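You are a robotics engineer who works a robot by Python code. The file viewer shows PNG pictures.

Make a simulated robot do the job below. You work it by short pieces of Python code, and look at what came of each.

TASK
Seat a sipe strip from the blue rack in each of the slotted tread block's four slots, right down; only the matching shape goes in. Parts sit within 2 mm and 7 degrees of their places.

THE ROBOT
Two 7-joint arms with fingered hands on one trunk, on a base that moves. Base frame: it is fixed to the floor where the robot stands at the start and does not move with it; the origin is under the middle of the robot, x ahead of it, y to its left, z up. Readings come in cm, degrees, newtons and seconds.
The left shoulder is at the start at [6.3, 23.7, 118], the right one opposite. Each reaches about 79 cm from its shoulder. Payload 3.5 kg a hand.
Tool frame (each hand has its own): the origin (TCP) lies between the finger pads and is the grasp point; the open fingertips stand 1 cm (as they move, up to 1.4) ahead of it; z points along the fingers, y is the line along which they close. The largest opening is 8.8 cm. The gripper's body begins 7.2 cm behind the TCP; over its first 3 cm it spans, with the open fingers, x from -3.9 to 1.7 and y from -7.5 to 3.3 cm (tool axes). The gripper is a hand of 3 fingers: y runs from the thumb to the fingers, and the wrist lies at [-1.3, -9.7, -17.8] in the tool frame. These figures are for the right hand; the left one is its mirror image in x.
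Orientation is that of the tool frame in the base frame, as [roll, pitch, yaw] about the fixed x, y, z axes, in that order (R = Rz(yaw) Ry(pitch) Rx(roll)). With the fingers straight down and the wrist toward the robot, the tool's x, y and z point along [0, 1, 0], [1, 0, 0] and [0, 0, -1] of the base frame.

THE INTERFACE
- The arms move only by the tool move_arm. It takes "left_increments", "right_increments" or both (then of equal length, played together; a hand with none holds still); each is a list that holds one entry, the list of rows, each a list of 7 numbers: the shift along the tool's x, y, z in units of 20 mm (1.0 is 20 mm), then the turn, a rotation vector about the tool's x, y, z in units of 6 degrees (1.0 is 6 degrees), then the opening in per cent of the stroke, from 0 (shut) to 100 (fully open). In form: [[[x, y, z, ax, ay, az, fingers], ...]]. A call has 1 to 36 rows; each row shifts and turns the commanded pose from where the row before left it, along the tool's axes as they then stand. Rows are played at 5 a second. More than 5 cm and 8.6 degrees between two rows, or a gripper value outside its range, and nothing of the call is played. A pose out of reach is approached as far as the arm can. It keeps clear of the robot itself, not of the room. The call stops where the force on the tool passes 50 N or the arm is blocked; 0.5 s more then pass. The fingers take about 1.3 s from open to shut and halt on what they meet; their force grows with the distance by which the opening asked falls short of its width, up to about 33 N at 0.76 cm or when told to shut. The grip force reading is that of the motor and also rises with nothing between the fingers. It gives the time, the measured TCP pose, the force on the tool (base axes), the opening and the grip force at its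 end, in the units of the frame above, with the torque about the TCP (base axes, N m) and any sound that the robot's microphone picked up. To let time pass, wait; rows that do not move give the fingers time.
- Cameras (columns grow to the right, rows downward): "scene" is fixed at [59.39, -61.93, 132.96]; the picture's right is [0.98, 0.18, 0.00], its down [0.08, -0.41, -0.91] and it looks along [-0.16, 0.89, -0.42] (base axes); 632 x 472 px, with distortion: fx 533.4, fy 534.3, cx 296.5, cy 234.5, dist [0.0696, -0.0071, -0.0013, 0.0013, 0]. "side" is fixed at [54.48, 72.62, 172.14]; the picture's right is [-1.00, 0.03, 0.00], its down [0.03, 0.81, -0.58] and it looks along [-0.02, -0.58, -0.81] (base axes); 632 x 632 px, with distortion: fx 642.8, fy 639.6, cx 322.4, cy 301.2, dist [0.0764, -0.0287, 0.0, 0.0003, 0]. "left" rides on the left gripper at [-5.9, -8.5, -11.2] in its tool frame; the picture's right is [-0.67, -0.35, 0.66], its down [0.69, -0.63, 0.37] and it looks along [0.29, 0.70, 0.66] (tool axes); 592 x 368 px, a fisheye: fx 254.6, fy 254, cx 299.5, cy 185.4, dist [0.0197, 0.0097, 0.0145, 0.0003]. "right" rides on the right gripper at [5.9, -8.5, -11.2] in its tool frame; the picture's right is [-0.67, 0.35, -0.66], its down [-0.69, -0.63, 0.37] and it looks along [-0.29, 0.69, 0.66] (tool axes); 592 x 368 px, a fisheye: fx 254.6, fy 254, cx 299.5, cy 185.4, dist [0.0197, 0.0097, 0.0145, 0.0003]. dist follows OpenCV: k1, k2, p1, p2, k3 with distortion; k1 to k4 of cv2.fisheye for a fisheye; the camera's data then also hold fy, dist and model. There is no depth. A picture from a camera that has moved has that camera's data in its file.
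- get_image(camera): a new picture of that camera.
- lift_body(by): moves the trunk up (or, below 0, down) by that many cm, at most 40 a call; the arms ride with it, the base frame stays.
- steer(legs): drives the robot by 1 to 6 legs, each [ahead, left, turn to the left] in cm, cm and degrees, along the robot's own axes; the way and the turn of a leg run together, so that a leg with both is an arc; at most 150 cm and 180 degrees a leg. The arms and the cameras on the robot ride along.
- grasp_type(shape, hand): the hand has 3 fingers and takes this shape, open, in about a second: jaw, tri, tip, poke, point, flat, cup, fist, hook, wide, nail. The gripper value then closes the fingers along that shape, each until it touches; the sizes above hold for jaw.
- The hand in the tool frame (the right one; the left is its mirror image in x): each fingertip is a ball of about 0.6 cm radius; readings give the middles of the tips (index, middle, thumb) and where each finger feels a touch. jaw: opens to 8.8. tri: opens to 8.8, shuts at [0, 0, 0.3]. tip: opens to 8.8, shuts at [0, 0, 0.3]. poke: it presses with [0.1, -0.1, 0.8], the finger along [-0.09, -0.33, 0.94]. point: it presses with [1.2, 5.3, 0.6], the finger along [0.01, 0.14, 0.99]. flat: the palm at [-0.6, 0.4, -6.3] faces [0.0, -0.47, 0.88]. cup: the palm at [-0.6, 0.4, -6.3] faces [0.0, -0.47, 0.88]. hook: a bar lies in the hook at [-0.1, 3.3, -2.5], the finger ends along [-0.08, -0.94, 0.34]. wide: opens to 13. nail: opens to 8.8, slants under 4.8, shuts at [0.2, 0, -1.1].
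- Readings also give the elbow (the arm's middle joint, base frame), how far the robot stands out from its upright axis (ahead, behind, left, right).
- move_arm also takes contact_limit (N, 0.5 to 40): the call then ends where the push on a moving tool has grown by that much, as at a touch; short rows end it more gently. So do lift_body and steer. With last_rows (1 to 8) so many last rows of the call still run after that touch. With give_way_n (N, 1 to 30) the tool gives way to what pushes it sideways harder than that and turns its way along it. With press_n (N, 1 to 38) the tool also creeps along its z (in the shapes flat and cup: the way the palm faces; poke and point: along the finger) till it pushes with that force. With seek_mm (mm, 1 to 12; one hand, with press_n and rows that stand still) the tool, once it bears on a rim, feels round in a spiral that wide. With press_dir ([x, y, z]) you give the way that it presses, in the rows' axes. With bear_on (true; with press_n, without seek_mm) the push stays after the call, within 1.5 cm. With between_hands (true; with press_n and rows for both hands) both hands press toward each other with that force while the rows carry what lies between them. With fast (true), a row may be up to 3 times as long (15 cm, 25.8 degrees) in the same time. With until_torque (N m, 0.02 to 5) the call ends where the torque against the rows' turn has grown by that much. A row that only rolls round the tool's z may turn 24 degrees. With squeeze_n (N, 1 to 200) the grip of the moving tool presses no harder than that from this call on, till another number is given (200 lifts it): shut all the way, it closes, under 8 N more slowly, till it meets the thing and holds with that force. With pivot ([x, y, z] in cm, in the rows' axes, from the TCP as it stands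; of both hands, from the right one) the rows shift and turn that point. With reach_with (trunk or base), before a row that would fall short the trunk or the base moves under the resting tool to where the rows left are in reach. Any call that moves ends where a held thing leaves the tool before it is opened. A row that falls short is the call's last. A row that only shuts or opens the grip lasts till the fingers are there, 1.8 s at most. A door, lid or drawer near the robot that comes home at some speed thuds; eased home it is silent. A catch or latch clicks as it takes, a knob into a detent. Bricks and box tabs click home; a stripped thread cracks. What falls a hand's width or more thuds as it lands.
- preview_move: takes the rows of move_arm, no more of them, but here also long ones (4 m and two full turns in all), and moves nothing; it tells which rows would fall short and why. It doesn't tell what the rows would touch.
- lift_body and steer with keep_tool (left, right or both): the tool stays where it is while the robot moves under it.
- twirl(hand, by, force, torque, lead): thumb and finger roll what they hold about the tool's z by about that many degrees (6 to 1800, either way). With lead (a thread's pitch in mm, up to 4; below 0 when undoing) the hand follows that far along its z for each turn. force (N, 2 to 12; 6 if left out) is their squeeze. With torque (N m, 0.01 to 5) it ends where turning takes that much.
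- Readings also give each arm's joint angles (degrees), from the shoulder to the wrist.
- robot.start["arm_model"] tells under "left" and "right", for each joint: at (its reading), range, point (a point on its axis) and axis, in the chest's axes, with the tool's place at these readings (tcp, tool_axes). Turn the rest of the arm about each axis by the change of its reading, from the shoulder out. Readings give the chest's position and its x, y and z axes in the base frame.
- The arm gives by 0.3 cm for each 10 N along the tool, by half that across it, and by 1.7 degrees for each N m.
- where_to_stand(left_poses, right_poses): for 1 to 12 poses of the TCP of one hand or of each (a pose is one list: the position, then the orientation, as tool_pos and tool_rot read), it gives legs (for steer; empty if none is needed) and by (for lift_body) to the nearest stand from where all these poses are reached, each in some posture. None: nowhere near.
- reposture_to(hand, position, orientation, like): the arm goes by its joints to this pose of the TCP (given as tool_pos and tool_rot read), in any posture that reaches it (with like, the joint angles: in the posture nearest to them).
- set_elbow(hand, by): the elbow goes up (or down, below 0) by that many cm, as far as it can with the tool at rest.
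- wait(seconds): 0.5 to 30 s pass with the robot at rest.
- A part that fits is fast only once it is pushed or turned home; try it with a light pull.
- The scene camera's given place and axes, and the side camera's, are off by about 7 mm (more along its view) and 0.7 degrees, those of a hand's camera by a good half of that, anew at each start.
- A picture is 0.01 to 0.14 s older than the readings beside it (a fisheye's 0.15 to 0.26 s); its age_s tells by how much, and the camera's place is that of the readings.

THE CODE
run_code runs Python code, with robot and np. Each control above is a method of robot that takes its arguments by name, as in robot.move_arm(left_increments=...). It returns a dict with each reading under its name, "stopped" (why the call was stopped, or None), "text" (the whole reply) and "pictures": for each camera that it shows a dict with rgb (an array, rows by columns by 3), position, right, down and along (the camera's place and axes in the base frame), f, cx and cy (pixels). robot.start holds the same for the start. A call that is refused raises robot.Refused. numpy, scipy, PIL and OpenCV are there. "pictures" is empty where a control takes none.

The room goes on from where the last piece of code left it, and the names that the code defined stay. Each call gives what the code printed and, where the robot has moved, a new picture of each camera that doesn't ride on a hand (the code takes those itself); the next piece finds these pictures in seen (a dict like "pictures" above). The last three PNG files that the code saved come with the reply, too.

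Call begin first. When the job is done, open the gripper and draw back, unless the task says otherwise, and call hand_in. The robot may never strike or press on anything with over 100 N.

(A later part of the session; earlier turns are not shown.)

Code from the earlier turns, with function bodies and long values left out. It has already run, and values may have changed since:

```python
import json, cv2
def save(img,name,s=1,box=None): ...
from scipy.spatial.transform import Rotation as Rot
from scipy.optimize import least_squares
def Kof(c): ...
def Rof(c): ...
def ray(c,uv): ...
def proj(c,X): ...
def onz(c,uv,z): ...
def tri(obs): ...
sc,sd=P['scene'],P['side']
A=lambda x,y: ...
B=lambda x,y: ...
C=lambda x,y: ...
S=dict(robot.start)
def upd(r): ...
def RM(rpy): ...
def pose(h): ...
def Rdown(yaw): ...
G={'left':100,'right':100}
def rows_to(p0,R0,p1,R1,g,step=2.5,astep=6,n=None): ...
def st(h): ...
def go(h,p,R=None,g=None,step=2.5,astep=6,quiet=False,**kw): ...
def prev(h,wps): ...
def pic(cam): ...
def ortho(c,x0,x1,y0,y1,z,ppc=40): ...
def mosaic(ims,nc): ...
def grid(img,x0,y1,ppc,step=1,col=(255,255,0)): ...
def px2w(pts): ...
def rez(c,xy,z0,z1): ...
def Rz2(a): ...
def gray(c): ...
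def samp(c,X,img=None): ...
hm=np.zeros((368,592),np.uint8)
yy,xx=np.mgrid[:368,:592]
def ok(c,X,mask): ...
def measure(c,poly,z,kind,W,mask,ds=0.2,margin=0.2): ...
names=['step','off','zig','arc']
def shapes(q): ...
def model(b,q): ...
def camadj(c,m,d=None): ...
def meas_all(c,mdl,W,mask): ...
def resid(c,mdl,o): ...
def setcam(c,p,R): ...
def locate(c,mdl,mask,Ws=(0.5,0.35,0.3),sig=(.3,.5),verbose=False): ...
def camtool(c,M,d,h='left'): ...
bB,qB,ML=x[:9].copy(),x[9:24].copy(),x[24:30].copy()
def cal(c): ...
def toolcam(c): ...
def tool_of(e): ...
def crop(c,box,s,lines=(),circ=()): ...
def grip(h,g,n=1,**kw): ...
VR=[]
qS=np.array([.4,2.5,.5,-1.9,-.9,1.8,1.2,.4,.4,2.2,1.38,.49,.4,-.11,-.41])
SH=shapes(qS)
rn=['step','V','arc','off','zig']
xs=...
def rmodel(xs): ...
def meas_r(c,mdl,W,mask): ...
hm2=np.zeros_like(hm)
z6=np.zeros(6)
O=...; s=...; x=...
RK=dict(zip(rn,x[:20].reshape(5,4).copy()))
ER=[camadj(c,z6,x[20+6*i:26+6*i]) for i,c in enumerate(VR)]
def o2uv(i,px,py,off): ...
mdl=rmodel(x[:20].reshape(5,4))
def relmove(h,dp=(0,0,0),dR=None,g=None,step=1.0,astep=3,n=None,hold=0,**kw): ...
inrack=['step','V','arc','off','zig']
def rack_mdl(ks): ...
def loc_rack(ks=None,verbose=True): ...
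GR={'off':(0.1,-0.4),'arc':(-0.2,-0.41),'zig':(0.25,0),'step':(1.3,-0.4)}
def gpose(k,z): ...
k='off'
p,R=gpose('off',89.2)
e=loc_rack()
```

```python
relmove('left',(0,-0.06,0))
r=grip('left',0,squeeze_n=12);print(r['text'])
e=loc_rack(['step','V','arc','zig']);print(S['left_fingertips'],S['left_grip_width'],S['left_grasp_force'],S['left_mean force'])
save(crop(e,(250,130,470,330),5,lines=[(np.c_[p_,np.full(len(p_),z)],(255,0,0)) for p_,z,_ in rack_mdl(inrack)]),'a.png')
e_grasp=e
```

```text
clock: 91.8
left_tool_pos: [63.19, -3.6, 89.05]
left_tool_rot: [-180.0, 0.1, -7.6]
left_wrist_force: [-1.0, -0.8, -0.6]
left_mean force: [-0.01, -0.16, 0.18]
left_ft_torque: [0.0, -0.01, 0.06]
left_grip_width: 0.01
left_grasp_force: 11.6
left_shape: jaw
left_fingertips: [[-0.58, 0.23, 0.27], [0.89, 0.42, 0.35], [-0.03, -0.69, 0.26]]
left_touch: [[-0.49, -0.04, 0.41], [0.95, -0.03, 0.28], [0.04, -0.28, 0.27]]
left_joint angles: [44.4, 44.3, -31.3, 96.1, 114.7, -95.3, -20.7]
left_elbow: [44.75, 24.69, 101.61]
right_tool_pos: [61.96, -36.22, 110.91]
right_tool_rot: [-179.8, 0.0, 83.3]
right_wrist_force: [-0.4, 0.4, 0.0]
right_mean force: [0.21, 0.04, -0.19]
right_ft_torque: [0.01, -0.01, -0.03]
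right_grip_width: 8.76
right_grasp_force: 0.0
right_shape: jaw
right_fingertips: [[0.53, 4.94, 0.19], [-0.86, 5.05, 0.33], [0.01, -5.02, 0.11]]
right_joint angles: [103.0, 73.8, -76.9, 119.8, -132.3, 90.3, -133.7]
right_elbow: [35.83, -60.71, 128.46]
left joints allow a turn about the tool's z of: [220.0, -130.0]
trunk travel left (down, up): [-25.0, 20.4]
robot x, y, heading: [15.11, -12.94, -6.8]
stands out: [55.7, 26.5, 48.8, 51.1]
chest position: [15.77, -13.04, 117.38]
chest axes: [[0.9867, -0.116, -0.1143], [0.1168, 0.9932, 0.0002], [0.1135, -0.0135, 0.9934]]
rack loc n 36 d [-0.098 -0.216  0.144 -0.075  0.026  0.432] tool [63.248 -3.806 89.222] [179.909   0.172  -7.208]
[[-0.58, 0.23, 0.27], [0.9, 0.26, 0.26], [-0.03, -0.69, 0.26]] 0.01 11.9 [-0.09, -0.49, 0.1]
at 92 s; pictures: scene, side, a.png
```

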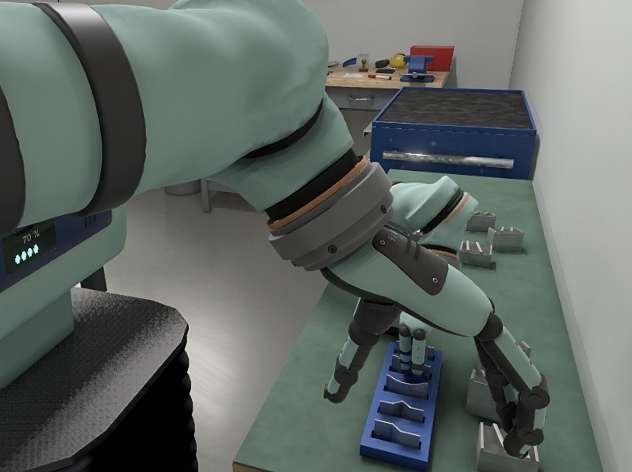

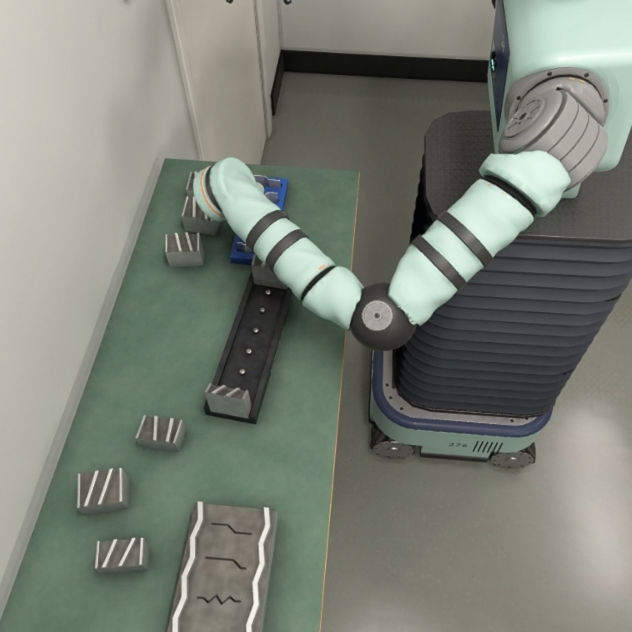

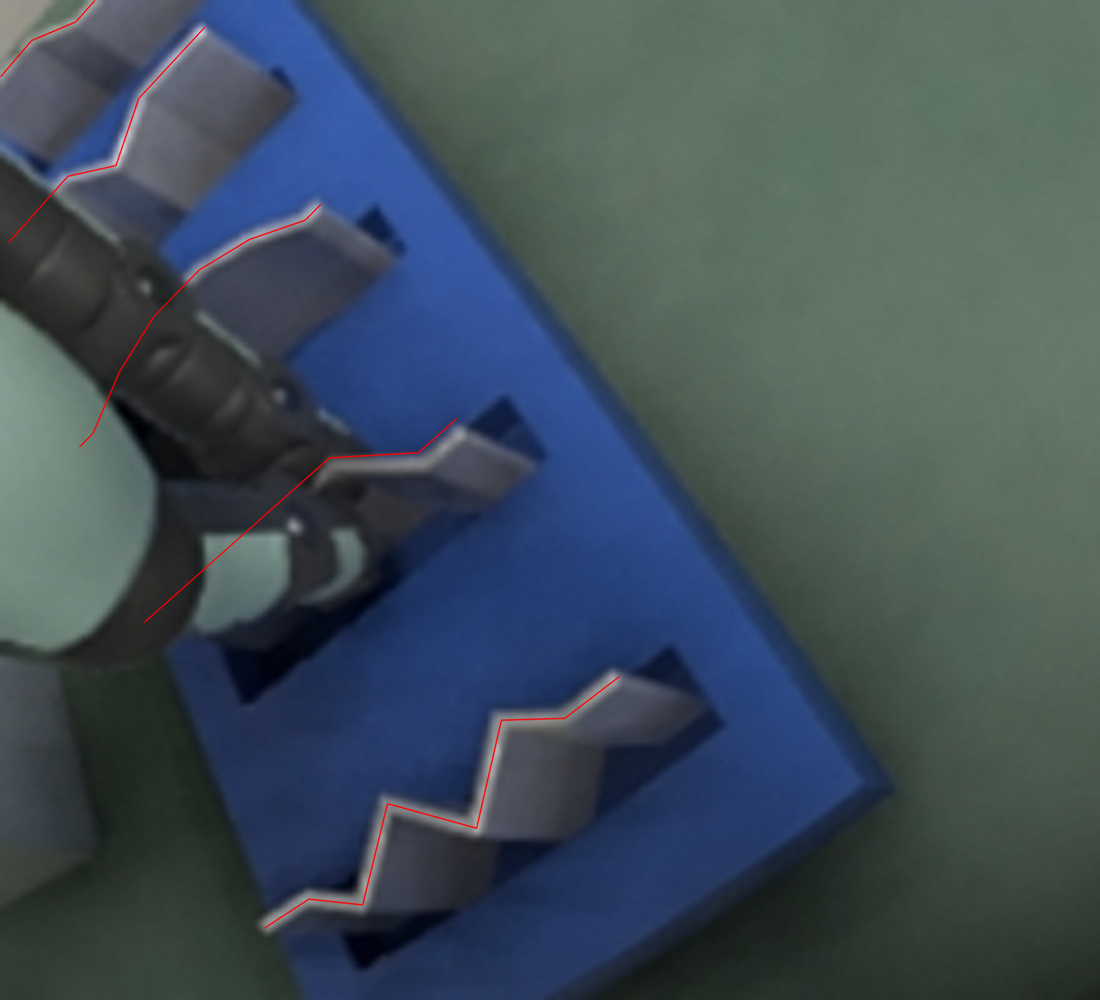

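```python
r=relmove('left',(0,0,1.0),step=0.25,hold=2);st('left');print(r.get('left_touch'),r['left_fingertips'])
e1=loc_rack(['step','V','arc','zig'])
r=relmove('left',(0,0,3.0),step=0.4,hold=2);st('left');print(r.get('left_touch'),r['left_fingertips'])
e2=loc_rack(['step','V','arc','zig'])
save(np.hstack([crop(e,(260,170,400,310),6) for e in (e1,e2)]),'a.png')
```

```text
left pos [63.55, -3.57, 90.03] rot [-180.0, 0.2, -7.7] F [0.0, 0.5, 0.0] T [-0.01, 0.0, 0.03] w 0.01 gf 11.9 stop None
[[-0.5, -0.17, 0.38], [1.03, -0.03, 0.24], [-0.01, -0.31, 0.33]] [[-0.58, 0.23, 0.27], [0.91, 0.43, 0.34], [0.06, -0.55, 0.26]]
rack loc n 39 d [-0.199 -0.274  0.109 -0.076  0.019  0.581] tool [63.39  -3.83  90.193] [179.896   0.183  -7.13 ]
left pos [63.38, -3.57, 93.14] rot [-180.0, 0.2, -7.7] F [0.2, -0.7, -0.9] T [-0.03, -0.01, -0.02] w 0.01 gf 12.2 stop None
[[-0.31, -0.11, 0.21], [0.94, -0.02, 0.29], [-0.02, -0.17, 0.32]] [[-0.48, 0.17, 0.31], [0.82, 0.5, 0.3], [0.07, -0.63, 0.25]]
rack loc n 48 d [-0.05  -0.33   0.002 -0.049  0.016  0.579] tool [63.303 -3.889 93.177] [179.923   0.184  -7.092]
at 97 s; pictures: scene, side, a.png
```

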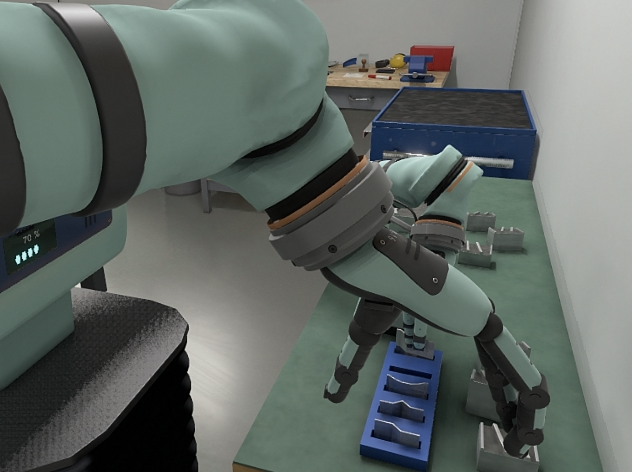

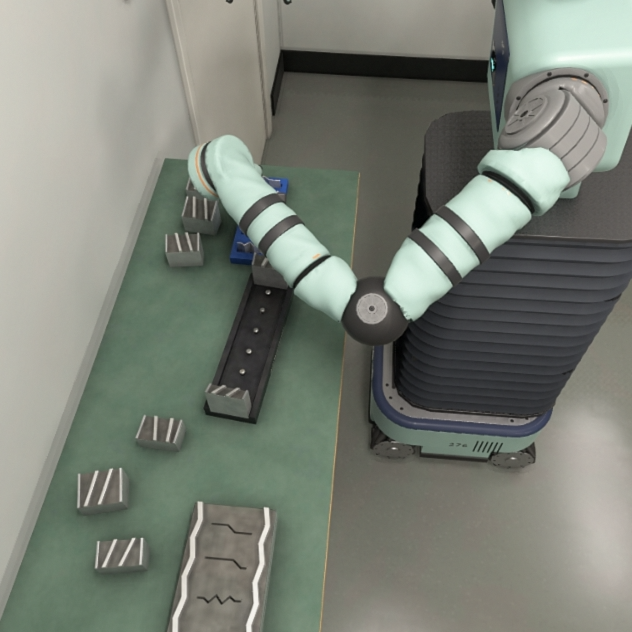

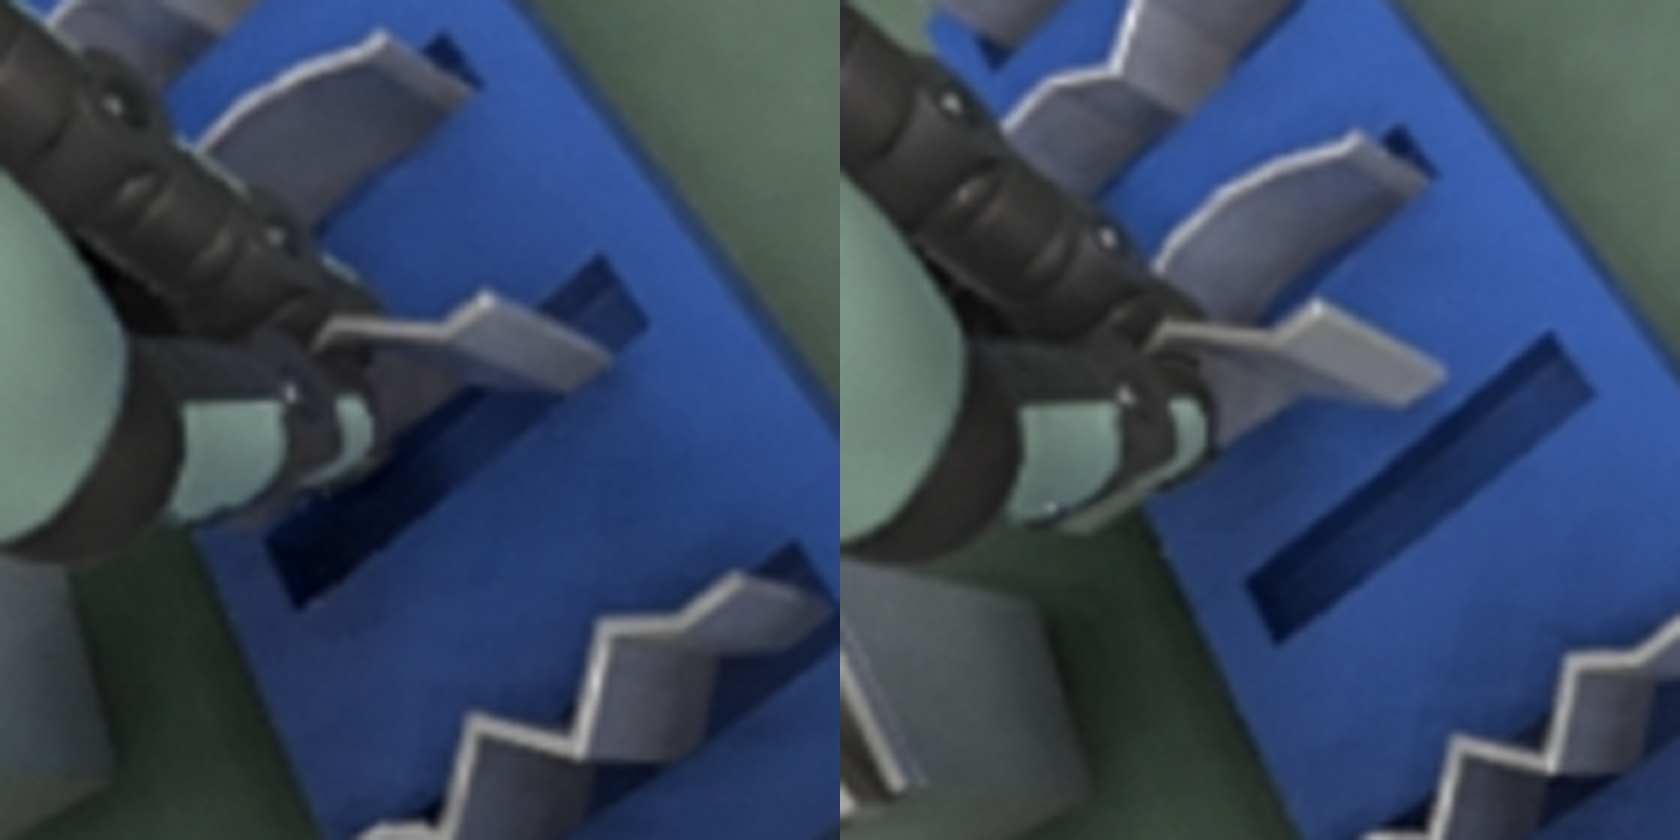

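```python
print(tri([(sc,A(280,255)),(sd,(250,397))]), tri([(sc,A(135,468)),(sd,C(612,688))]))
go('left',[63.3,2,101],Rdown(-7.3),step=1.5)
r=upd(robot.steer(legs=[[0,42,0]]));st('left');st('right');print(r['robot x, y, heading'],r.get('left_touch'))
def Robs(pitch,yaw=90): return RM([0,0,yaw-90])@RM([0,-pitch,0])@Rdown(90)
print(Robs(25))
for p,R in [([63,36,97],Robs(25)),([64,36,96],Robs(40)),([66,36,96],Robs(40,110))]:
    prev('right',[(p,R)])
```

```text
(array([63.532, 30.84 , 91.376]), [array([-2.2,  0. ]), array([-2.8, -0. ])]) (array([58.07 ,  7.245, 92.999]), [array([-1.8, -0.1]), array([-1.7,  0.1])])
left pos [63.13, 1.97, 101.04] rot [-179.9, -0.1, -7.1] F [-0.3, 0.4, 0.1] T [0.01, 0.01, -0.01] w 0.01 gf 11.6 stop None
left pos [67.89, 44.63, 100.98] rot [179.9, 0.1, -6.6] F [-1.3, 0.5, -0.3] T [0.0, 0.04, -0.01] w 0.01 gf 12.1 stop None
right pos [66.99, 6.34, 110.81] rot [-179.8, 0.1, 83.8] F [0.3, 0.0, -0.4] T [0.01, -0.05, -0.01] w 8.76 gf 0.2 stop None
[19.79, 29.12, -6.3] [[-0.49, -0.15, 0.31], [1.09, 0.03, 0.22], [0.01, -0.22, 0.16]]
[[ 0.     0.906  0.423]
 [ 1.    -0.    -0.   ]
 [ 0.     0.423 -0.906]]
every row is in reach
right fingertips at the last pose, as now bent (base frame): [[67.3, 36.5, 99.2], [67.4, 35.1, 99.1], [58.3, 36.0, 95.1]]
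right hand would fall short: row 4, 5 (row 4: the arm would meet the robot's body; short by 1.9 cm and 2.0 degrees; another posture of the arm reaches the last pose; with reach_with the robot looks for a place from which the rows are in reach)
right fingertips at the last pose, as now bent (base frame): [[67.6, 36.5, 99.3], [67.8, 35.1, 99.3], [60.0, 36.0, 93.0]]
right hand would fall short: row 3, 4, 5 (row 3: joint 5 at its end (1 is at the shoulder); short by 4.0 cm and 6.0 degrees; another posture of the arm reaches the last pose; with reach_with the robot looks for a place from which the rows are in reach)
right fingertips at the last pose, as now bent (base frame): [[69.2, 37.8, 99.3], [69.8, 36.5, 99.3], [62.2, 34.7, 93.0]]
at 102 s; pictures: scene, side
```

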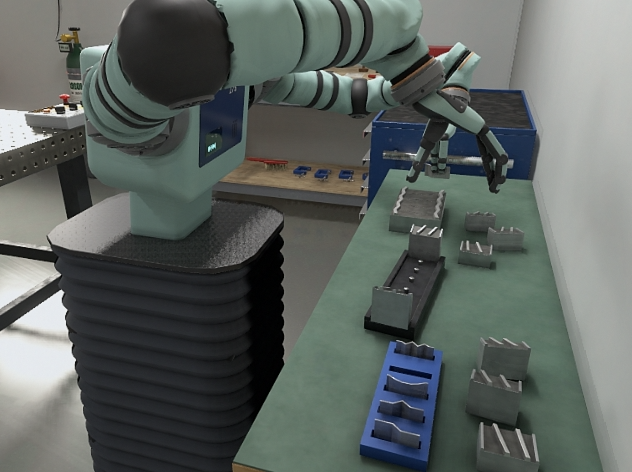

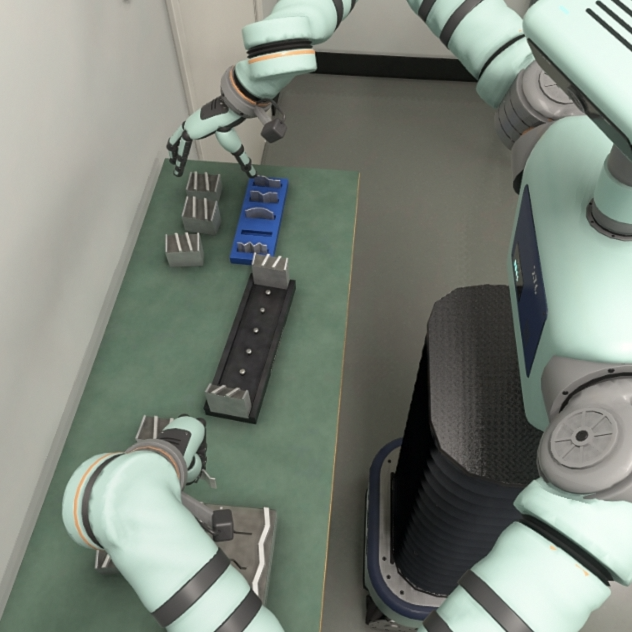

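```python
def slotc(k): return bB[:2]+Rz2(bB[2])@[0,(names.index(k)-1.5)*bB[5]]
print(slotc('off'))
go('left',[65.6,51.8,96],Rdown(-7.3),step=1.5)
grip('right',8)
for p,R in [([64,39,95.5],Robs(30)),([65,40,95],Robs(30)),([65,40,95],Robs(35))]:
    prev('right',[([64,30,103],Robs(15)),(p,R)])
```

```text
[65.543 52.054]
left pos [65.54, 51.62, 95.8] rot [-179.8, 0.2, -7.0] F [-0.8, 0.7, -0.7] T [-0.04, 0.0, 0.03] w 0.01 gf 12.5 stop None
right hand would fall short: row 6 (row 6: the arm would meet the robot's body; short by 3.9 cm and 5.0 degrees; another posture of the arm reaches the last pose; with reach_with the robot looks for a place from which the rows are in reach)
right fingertips at the last pose, as now bent (base frame): [[65.0, 39.5, 95.6], [64.9, 38.1, 95.6], [63.2, 39.0, 94.6]]
right hand would fall short: row 6 (row 6: the arm would meet the robot's body; short by 3.3 cm and 4.0 degrees; another posture of the arm reaches the last pose; with reach_with the robot looks for a place from which the rows are in reach)
right fingertips at the last pose, as now bent (base frame): [[66.0, 40.5, 95.1], [65.9, 39.1, 95.1], [64.2, 40.0, 94.1]]
right hand would fall short: row 6 (row 6: the arm would meet the robot's body; short by 5.0 cm and 8.0 degrees; another posture of the arm reaches the last pose; with reach_with the robot looks for a place from which the rows are in reach)
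right fingertips at the last pose, as now bent (base frame): [[66.0, 40.5, 95.1], [65.9, 39.1, 95.2], [64.3, 40.0, 94.1]]
at 106 s; pictures: scene, side
```

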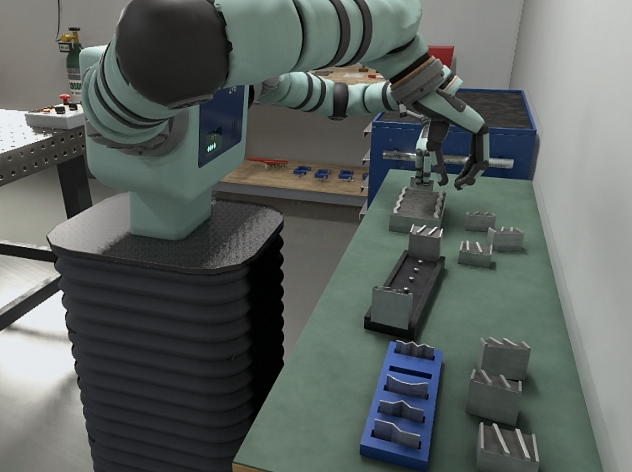

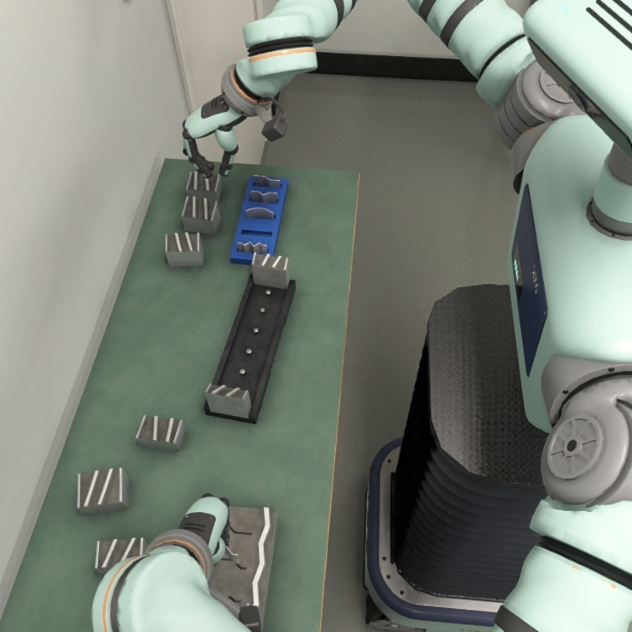

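```python
def prevtxt(h,wps):
    p0,R0=pose(h);rows=[]
    for p,R in wps:
        rows+=rows_to(p0,R0,np.array(p,float),R,G[h],5,10);p0,R0=np.array(p,float),R
    return robot.preview_move(**{h+'_increments':[rows]})['text'].split('\n')[0]
cR=pic('right');MR=np.r_[cR['right_R'].T@(cR['position']-cR['right_p'])];RMR=cR['right_R'].T@Rof(cR)
tgt=np.array([65.5,52,91])
for yaw in (80,90,105,120,140):
  for pit in (10,20,30):
    for p in ([66,39,95.5],[69,40,95]):
        R=Robs(pit,yaw);e=setcam(cR,p+R@MR,R@RMR);d=tgt-e['position']
        t=prevtxt('right',[([66,30,103],Robs(pit/2,yaw)),(p,R)])
        print(yaw,pit,p,'cam',e['position'].round(1),'dist %.1f el %.0f'%(np.linalg.norm(d),np.degrees(np.arcsin(-d[2]/np.linalg.norm(d)))),proj(e,tgt).round(),t[:110].replace('right hand would fall short',''))
```

```text
80 10 [66, 39, 95.5] cam [ 56.8  46.7 104.8] dist 17.2 el 54 [ 85. 146.] every row is in reach
80 10 [69, 40, 95] cam [ 59.8  47.7 104.3] dist 15.1 el 62 [ 65. 186.] every row is in reach
80 20 [66, 39, 95.5] cam [ 55.4  47.  102.9] dist 16.4 el 46 [ 76. 146.] every row is in reach
80 20 [69, 40, 95] cam [ 58.4  48.  102.4] dist 14.0 el 54 [ 55. 183.] every row is in reach
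80 30 [66, 39, 95.5] cam [ 54.3  47.2 100.7] dist 15.6 el 39 [ 68. 145.] : row 9 (row 9: the arm would meet the robot's body; short by 2.6 cm and 3.0 degree
80 30 [69, 40, 95] cam [ 57.3  48.2 100.2] dist 12.9 el 46 [ 48. 176.] : row 9 (row 9: the arm would meet the robot's body; short by 2.0 cm and 2.0 degree
90 10 [66, 39, 95.5] cam [ 55.6  45.  104.8] dist 18.4 el 49 [109. 127.] every row is in reach
90 10 [69, 40, 95] cam [ 58.6  46.  104.3] dist 16.2 el 56 [ 84. 156.] every row is in reach
90 20 [66, 39, 95.5] cam [ 54.2  45.  102.9] dist 17.9 el 42 [101. 131.] every row is in reach
90 20 [69, 40, 95] cam [ 57.2  46.  102.4] dist 15.3 el 48 [ 76. 155.] every row is in reach
90 30 [66, 39, 95.5] cam [ 53.1  45.  100.7] dist 17.3 el 34 [ 93. 133.] : row 9 (row 9: the arm would meet the robot's body; short by 3.0 cm and 4.0 degree
90 30 [69, 40, 95] cam [ 56.1  46.  100.2] dist 14.5 el 40 [ 70. 151.] : row 9 (row 9: the arm would meet the robot's body; short by 2.0 cm and 2.0 degree
105 10 [66, 39, 95.5] cam [ 54.4  42.1 104.8] dist 20.3 el 43 [146. 112.] every row is in reach
105 10 [69, 40, 95] cam [ 57.4  43.1 104.3] dist 17.9 el 48 [118. 126.] every row is in reach
105 20 [66, 39, 95.5] cam [ 53.   41.7 102.9] dist 20.1 el 36 [137. 120.] every row is in reach
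105 20 [69, 40, 95] cam [ 56.   42.7 102.4] dist 17.5 el 41 [111. 129.] every row is in reach
105 30 [66, 39, 95.5] cam [ 51.9  41.5 100.7] dist 19.7 el 30 [127. 127.] : row 8, 9 (row 8: the arm would meet the robot's body; short by 1.4 cm and 2.0 deg
105 30 [69, 40, 95] cam [ 54.9  42.5 100.2] dist 17.0 el 33 [104. 132.] : row 8, 9 (row 8: the arm would meet the robot's body; short by 0.9 cm and 1.0 deg
120 10 [66, 39, 95.5] cam [ 54.   39.  104.8] dist 22.2 el 39 [181. 108.] every row is in reach
120 10 [69, 40, 95] cam [ 57.   40.  104.3] dist 19.8 el 42 [154. 112.] every row is in reach
120 20 [66, 39, 95.5] cam [ 52.7  38.3 102.9] dist 22.2 el 32 [170. 119.] : row 9 (row 9: joint 5 at its end (1 is at the shoulder); short by 4.1 cm and 3.0 
120 20 [69, 40, 95] cam [ 55.7  39.3 102.4] dist 19.7 el 35 [145. 119.] : row 9 (row 9: joint 5 at its end (1 is at the shoulder); short by 3.1 cm and 2.0 
120 30 [66, 39, 95.5] cam [ 51.8  37.7 100.7] dist 22.1 el 26 [158. 130.] : row 7, 8, 9 (row 7: joint 5 at its end (1 is at the shoulder); short by 1.8 cm an
120 30 [69, 40, 95] cam [ 54.8  38.7 100.2] dist 19.4 el 28 [136. 127.] : row 7, 8, 9 (row 7: joint 5 at its end (1 is at the shoulder); short by 1.8 cm an
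140 10 [66, 39, 95.5] cam [ 54.7  34.9 104.8] dist 24.5 el 34 [224. 116.] every row is in reach
140 10 [69, 40, 95] cam [ 57.7  35.9 104.3] dist 22.3 el 37 [199. 110.] every row is in reach
140 20 [66, 39, 95.5] cam [ 53.8  33.8 102.9] dist 24.7 el 29 [210. 130.] every row is in reach
140 20 [69, 40, 95] cam [ 56.8  34.8 102.4] dist 22.4 el 31 [187. 122.] every row is in reach
140 30 [66, 39, 95.5] cam [ 53.1  32.9 100.7] dist 24.7 el 23 [196. 144.] : row 9 (row 9: joint 5 at its end (1 is at the shoulder); short by 4.1 cm and 5.0 
140 30 [69, 40, 95] cam [ 56.1  33.9 100.2] dist 22.4 el 24 [175. 134.] : row 9 (row 9: joint 5 at its end (1 is at the shoulder); short by 3.0 cm and 3.0
at 106 s; pictures: scene, side
```

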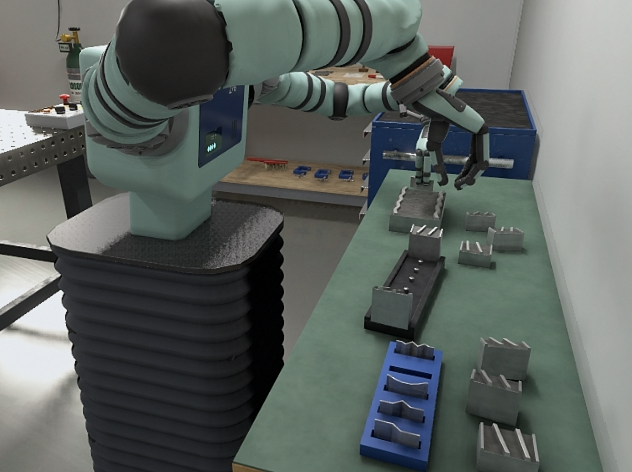

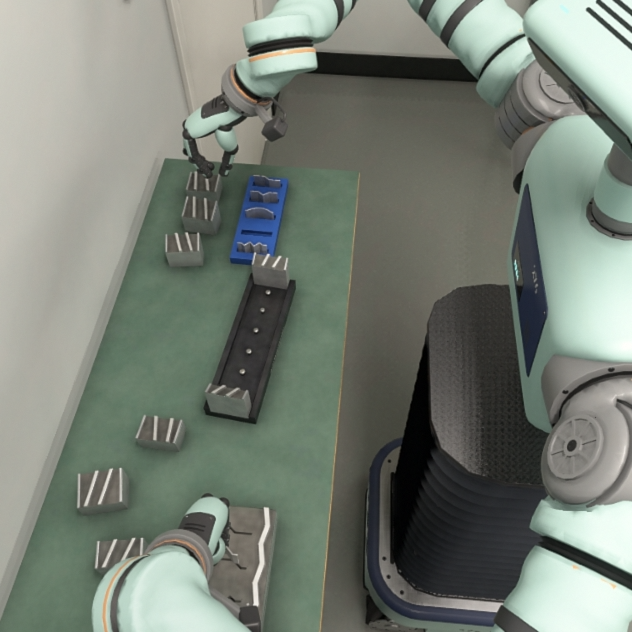

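```python
OBS=(np.array([69,40,95.]),Robs(20,100))
print(prevtxt('right',[([66,30,103],Robs(10,100)),OBS]))
go('right',[66,30,103],Robs(10,100));go('right',*OBS,step=1.5,contact_limit=4)
upd(robot.wait(seconds=0.6))
cl=cal(pic('left'));cr=pic('right');st('left')
save(cr['rgb'],'a.png',2.5);save(cl['rgb'],'b.png',2.5)
```

```text
every row is in reach
right pos [65.71, 30.02, 102.95] rot [170.0, 0.1, 99.7] F [-0.1, 0.0, 0.1] T [-0.01, -0.02, 0.04] w 0.64 gf 0.0 stop None
right pos [69.32, 40.06, 94.99] rot [159.9, -0.1, 100.1] F [0.3, -0.7, 0.0] T [-0.01, -0.02, 0.02] w 0.64 gf 0.0 stop None
left pos [65.67, 51.67, 95.81] rot [179.7, 0.1, -7.5] F [0.2, 0.0, -0.4] T [0.0, 0.02, -0.03] w 0.01 gf 11.6 stop None
at 115 s; pictures: scene, side, a.png, b.png
```

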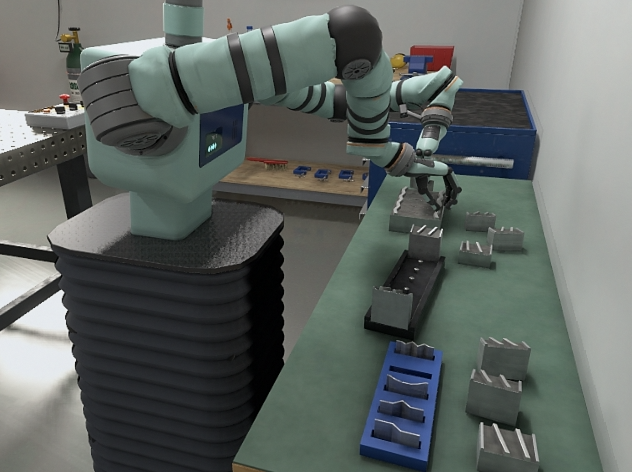

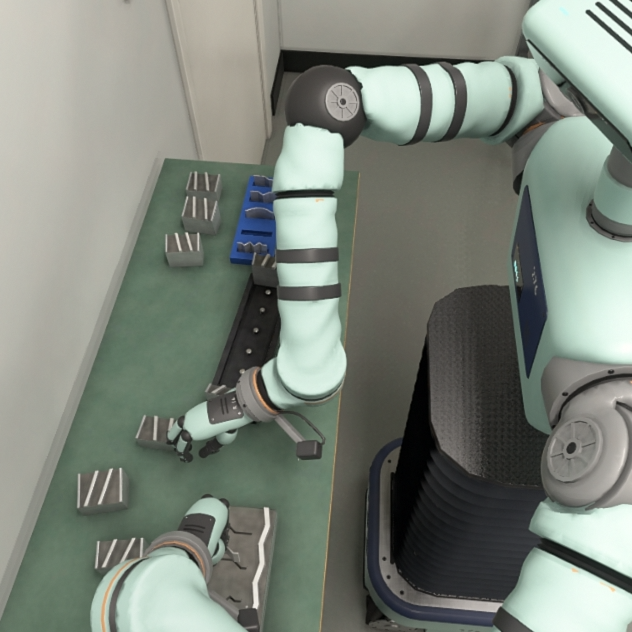

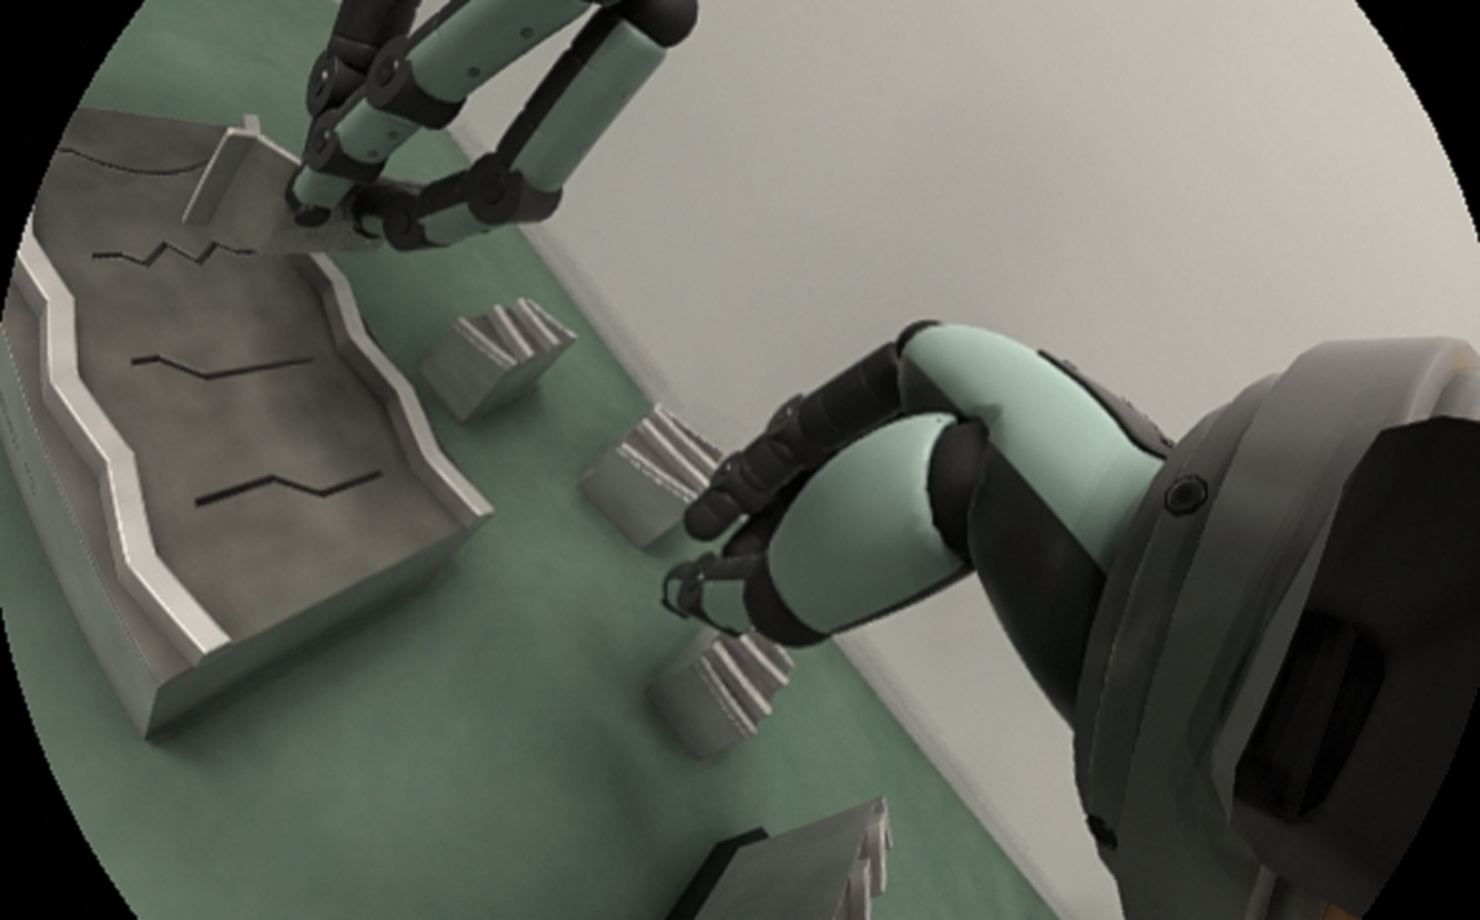

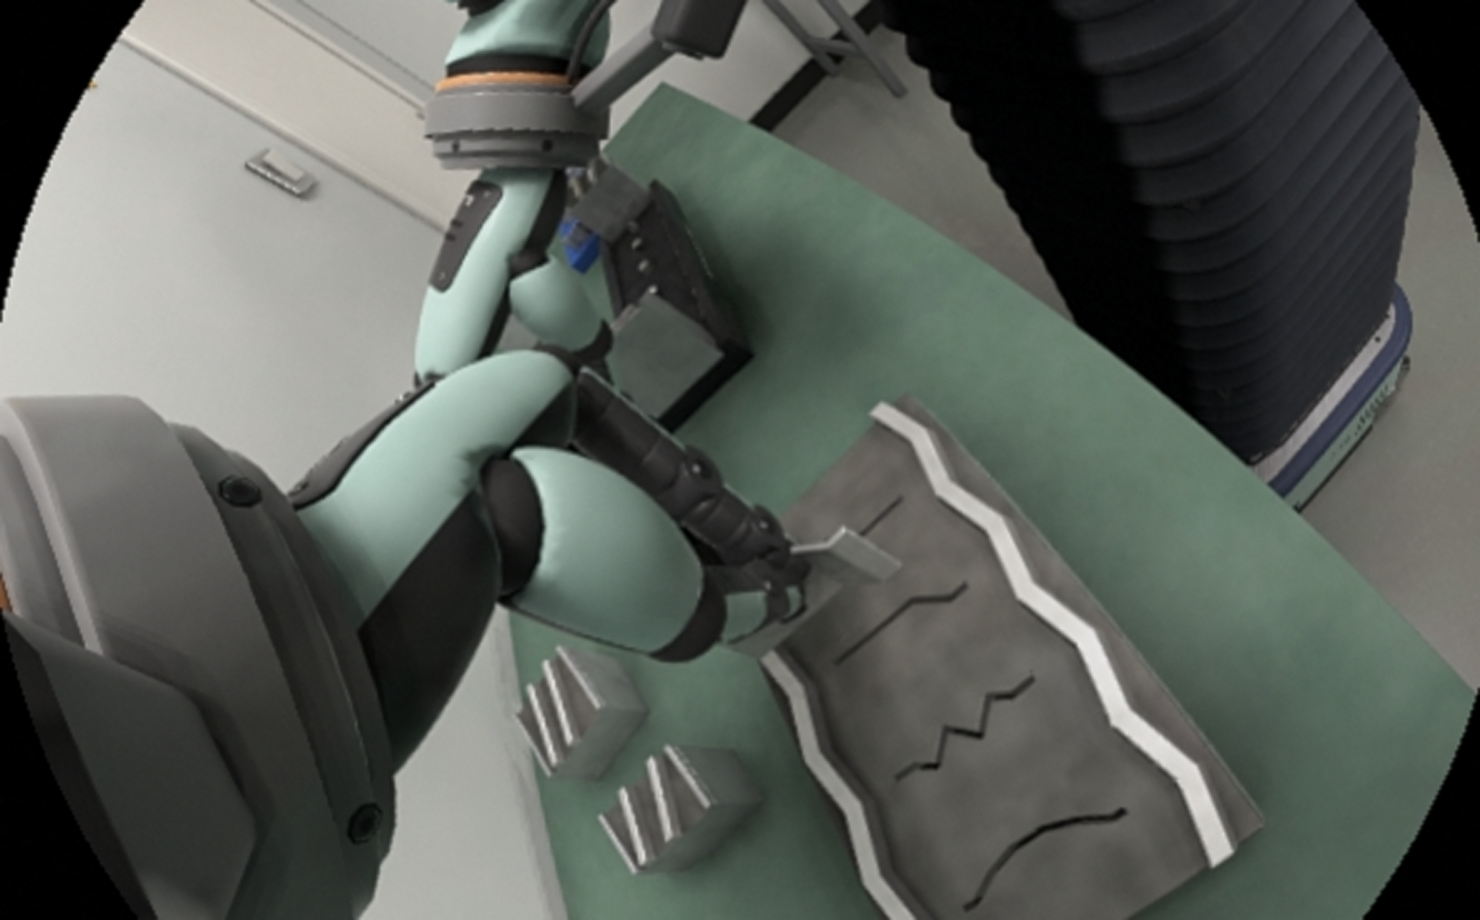

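```python
mdlB=model(bB,qB)
hmR=np.zeros_like(hm);hmR[np.hypot(xx-299.5,yy-185.4)>292]=1;hmR[-3:]=1;hmR[:3]=1;hmR[:,:3]=1
hmL=hm2.copy();cv2.fillPoly(hmL,[np.array([(280,215),(335,205),(368,222),(360,240),(320,270),(280,270)])],1)
def mlines(mdl,col=(255,0,0)): return [(np.c_[p,np.full(len(p),z)],col) for p,z,k in mdl]
el=locate(cl,mdlB,hmL,verbose=True);print(tool_of(el)[0],Rot.from_matrix(tool_of(el)[1]).as_euler('xyz',degrees=True))
er=locate(cr,mdlB,hmR,Ws=(0.9,0.5,0.3,0.3),sig=(.6,.7),verbose=True)
save(crop(er,(0,0,220,300),4,lines=mlines(mdlB)),'a.png')
def enh(im,lo=40,hi=190): return np.clip((im.astype(float)-lo)*255/(hi-lo),0,255).astype(np.uint8)
def ticks(im,box,s,st=5):
    im=im.copy()
    for x in range((box[0]//st+1)*st,box[2],st):
        px=int((x-box[0]+.5)*s);cv2.line(im,(px,0),(px,8),(255,255,0),1)
        if x%10==0: cv2.putText(im,str(x),(px-10,22),0,.45,(255,255,0),1)
    for y in range((box[1]//st+1)*st,box[3],st):
        py=int((y-box[1]+.5)*s);cv2.line(im,(0,py),(8,py),(255,255,0),1)
        if y%10==0: cv2.putText(im,str(y),(10,py+4),0,.45,(255,255,0),1)
    return im
bl=(280,200,380,275);br=(65,40,165,115)
save(enh(crop(el,bl,12)),'b.png');save(enh(crop(er,br,12),20,160),'c.png')
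```

```text
loc n 166 med 0.03809936434420285 d [ 0.11  -0.077  0.041  0.119  0.274 -0.028]
[65.668 51.62  95.892] [179.874   0.427  -7.537]
loc n 159 med 0.04985937435782278 d [-0.62  -0.668  0.596 -0.104  0.315  0.087]
at 115 s; pictures: a.png, b.png, c.png
```

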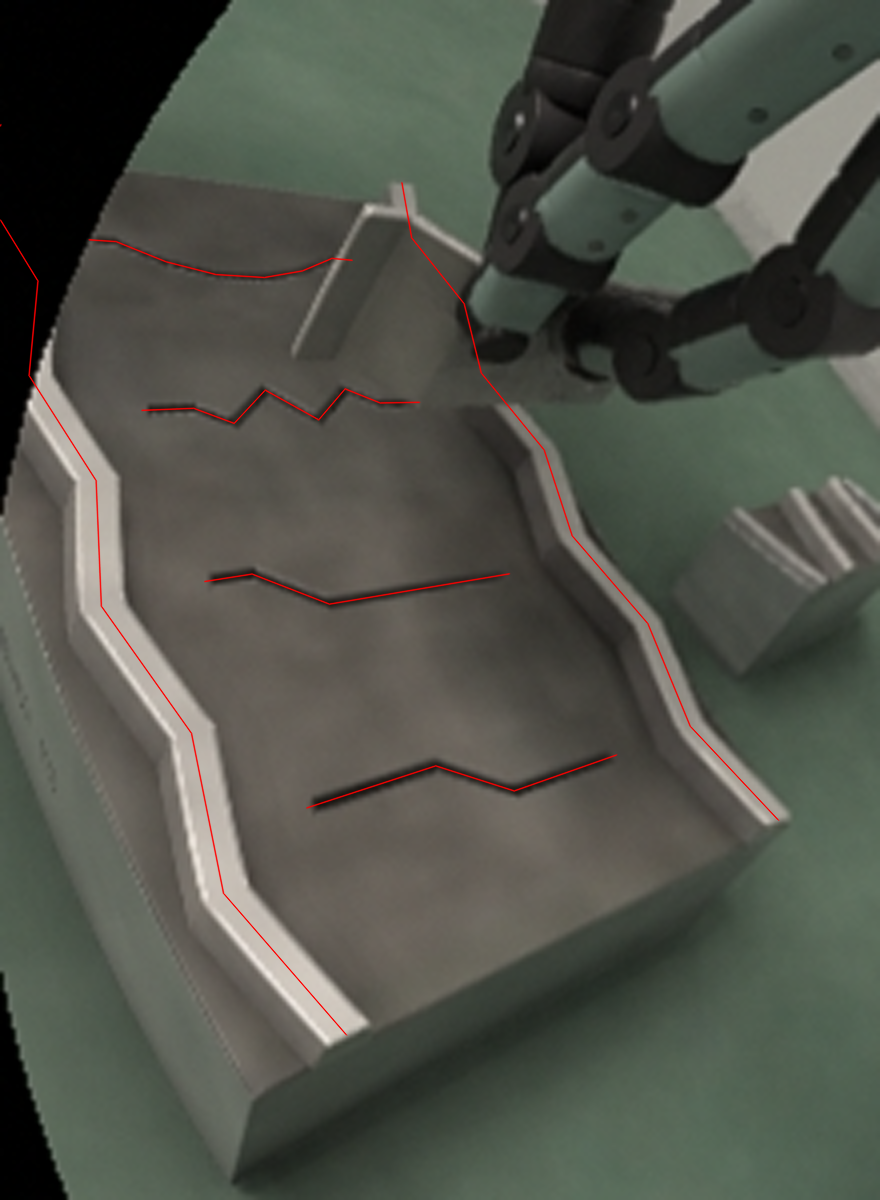

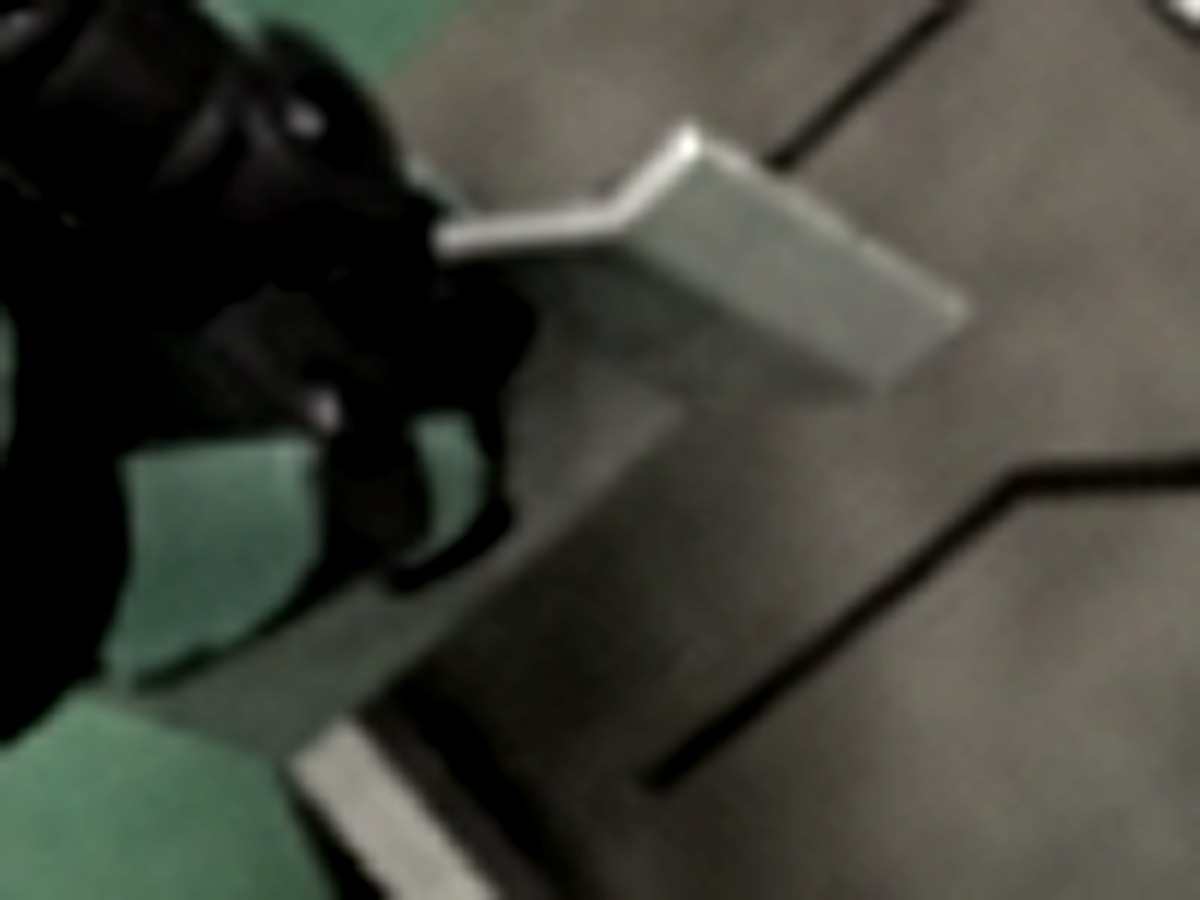

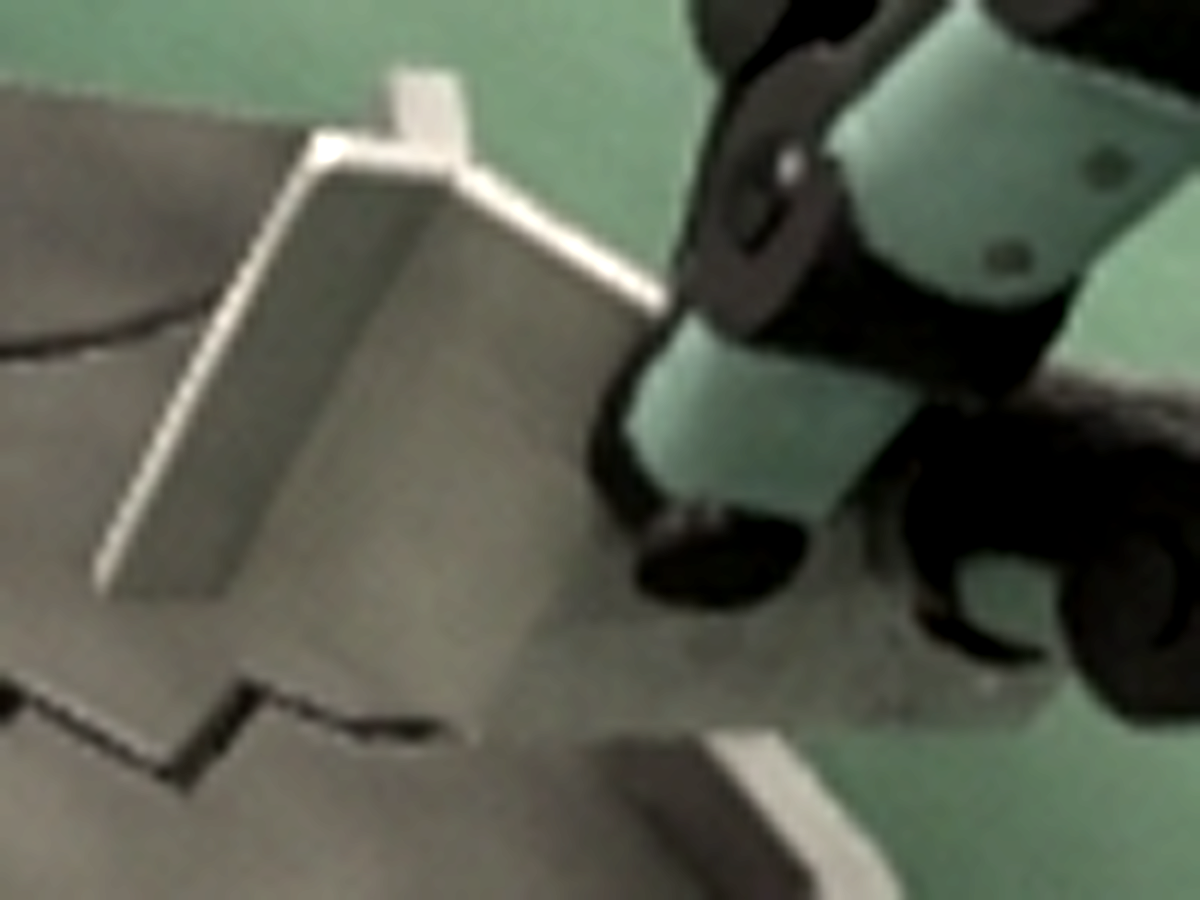

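```python
TH=0.14
def offs(poly,d):
    e=np.diff(poly,axis=0);e/=np.linalg.norm(e,axis=1)[:,None];n=np.c_[-e[:,1],e[:,0]]
    N=np.vstack([n[0],(n[:-1]+n[1:])/(1+(n[:-1]*n[1:]).sum(1))[:,None],n[-1]])
    return poly+d*N
def spoly(k,Lh):
    p=SH[k].copy();p[0,0]=-Lh;p[-1,0]=Lh;return p
def spt(k,i,side,top,H,Lh): return np.r_[offs(spoly(k,Lh),side*TH/2)[i],H*top]
def SR(a): return RM([a[3],a[4],a[5]])
def zp(box,s,x,y): return np.array([box[0]+(x+.5)/s-.5,box[1]+(y+.5)/s-.5])
def fit_pts(k,obs,a0,H=None,Lh=None):
    def f(x):
        h=x[6] if H is None else H;l=x[7] if Lh is None else Lh
        return np.concatenate([proj(c,SR(x)@spt(k,i,sd_,top,h,l)+x[:3])-uv for c,i,sd_,top,uv in obs]+[[(x[6]-2.2)*.01,(x[7]-2.5)*.01]])
    s=least_squares(f,np.r_[a0,2.2,2.5],loss='soft_l1',f_scale=.4);print('res',s.fun[:-2].reshape(-1,2).round(1).tolist());return s.x
def slines(k,a,H,Lh,side,col=(255,0,0)):
    p=spoly(k,Lh);W=lambda q,z:np.c_[q,np.full(len(q),z)]@SR(a).T+a[:3]
    q=offs(p,side*TH/2);L=[(W(p,H),col),(W(q,0),col)]
    for i in range(len(p)): L.append((np.array([W(q,0)[i],W(q,H)[i]]),col))
    return L
obs=[(el,0,0,1,zp(bl,12,690,140)),(el,1,0,1,zp(bl,12,615,220)),(el,0,1,0,zp(bl,12,972,315)),(el,1,1,0,zp(bl,12,885,388)),(el,2,1,0,zp(bl,12,690,402)),(el,3,1,0,zp(bl,12,295,765)),
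(er,0,0,1,zp(br,12,325,148)),(er,1,0,1,zp(br,12,455,165)),(er,0,-1,0,zp(br,12,108,597)),(er,1,-1,0,zp(br,12,222,595)),(er,2,-1,0,zp(br,12,478,738)),(er,3,-1,0,zp(br,12,1025,725))]
a=fit_pts('off',obs,[65.6,52,94,0,0,-7]);print(a)
save(enh(crop(el,bl,12,lines=slines('off',a,a[6],a[7],1))),'b.png');save(enh(crop(er,br,12,lines=slines('off',a,a[6],a[7],-1)),20,160),'c.png')
```

```text
res [[-0.1, 0.0], [-1.0, 0.1], [-0.4, -0.1], [-0.0, 0.0], [0.1, 0.2], [-0.9, 0.0], [-0.1, 0.0], [-0.4, 0.0], [0.0, 0.1], [-0.0, 0.3], [-0.7, -0.6], [-0.2, 0.2]]
[65.806 52.275 93.78   5.576  0.533 -6.284  2.439  2.474]
at 115 s; pictures: b.png, c.png
```

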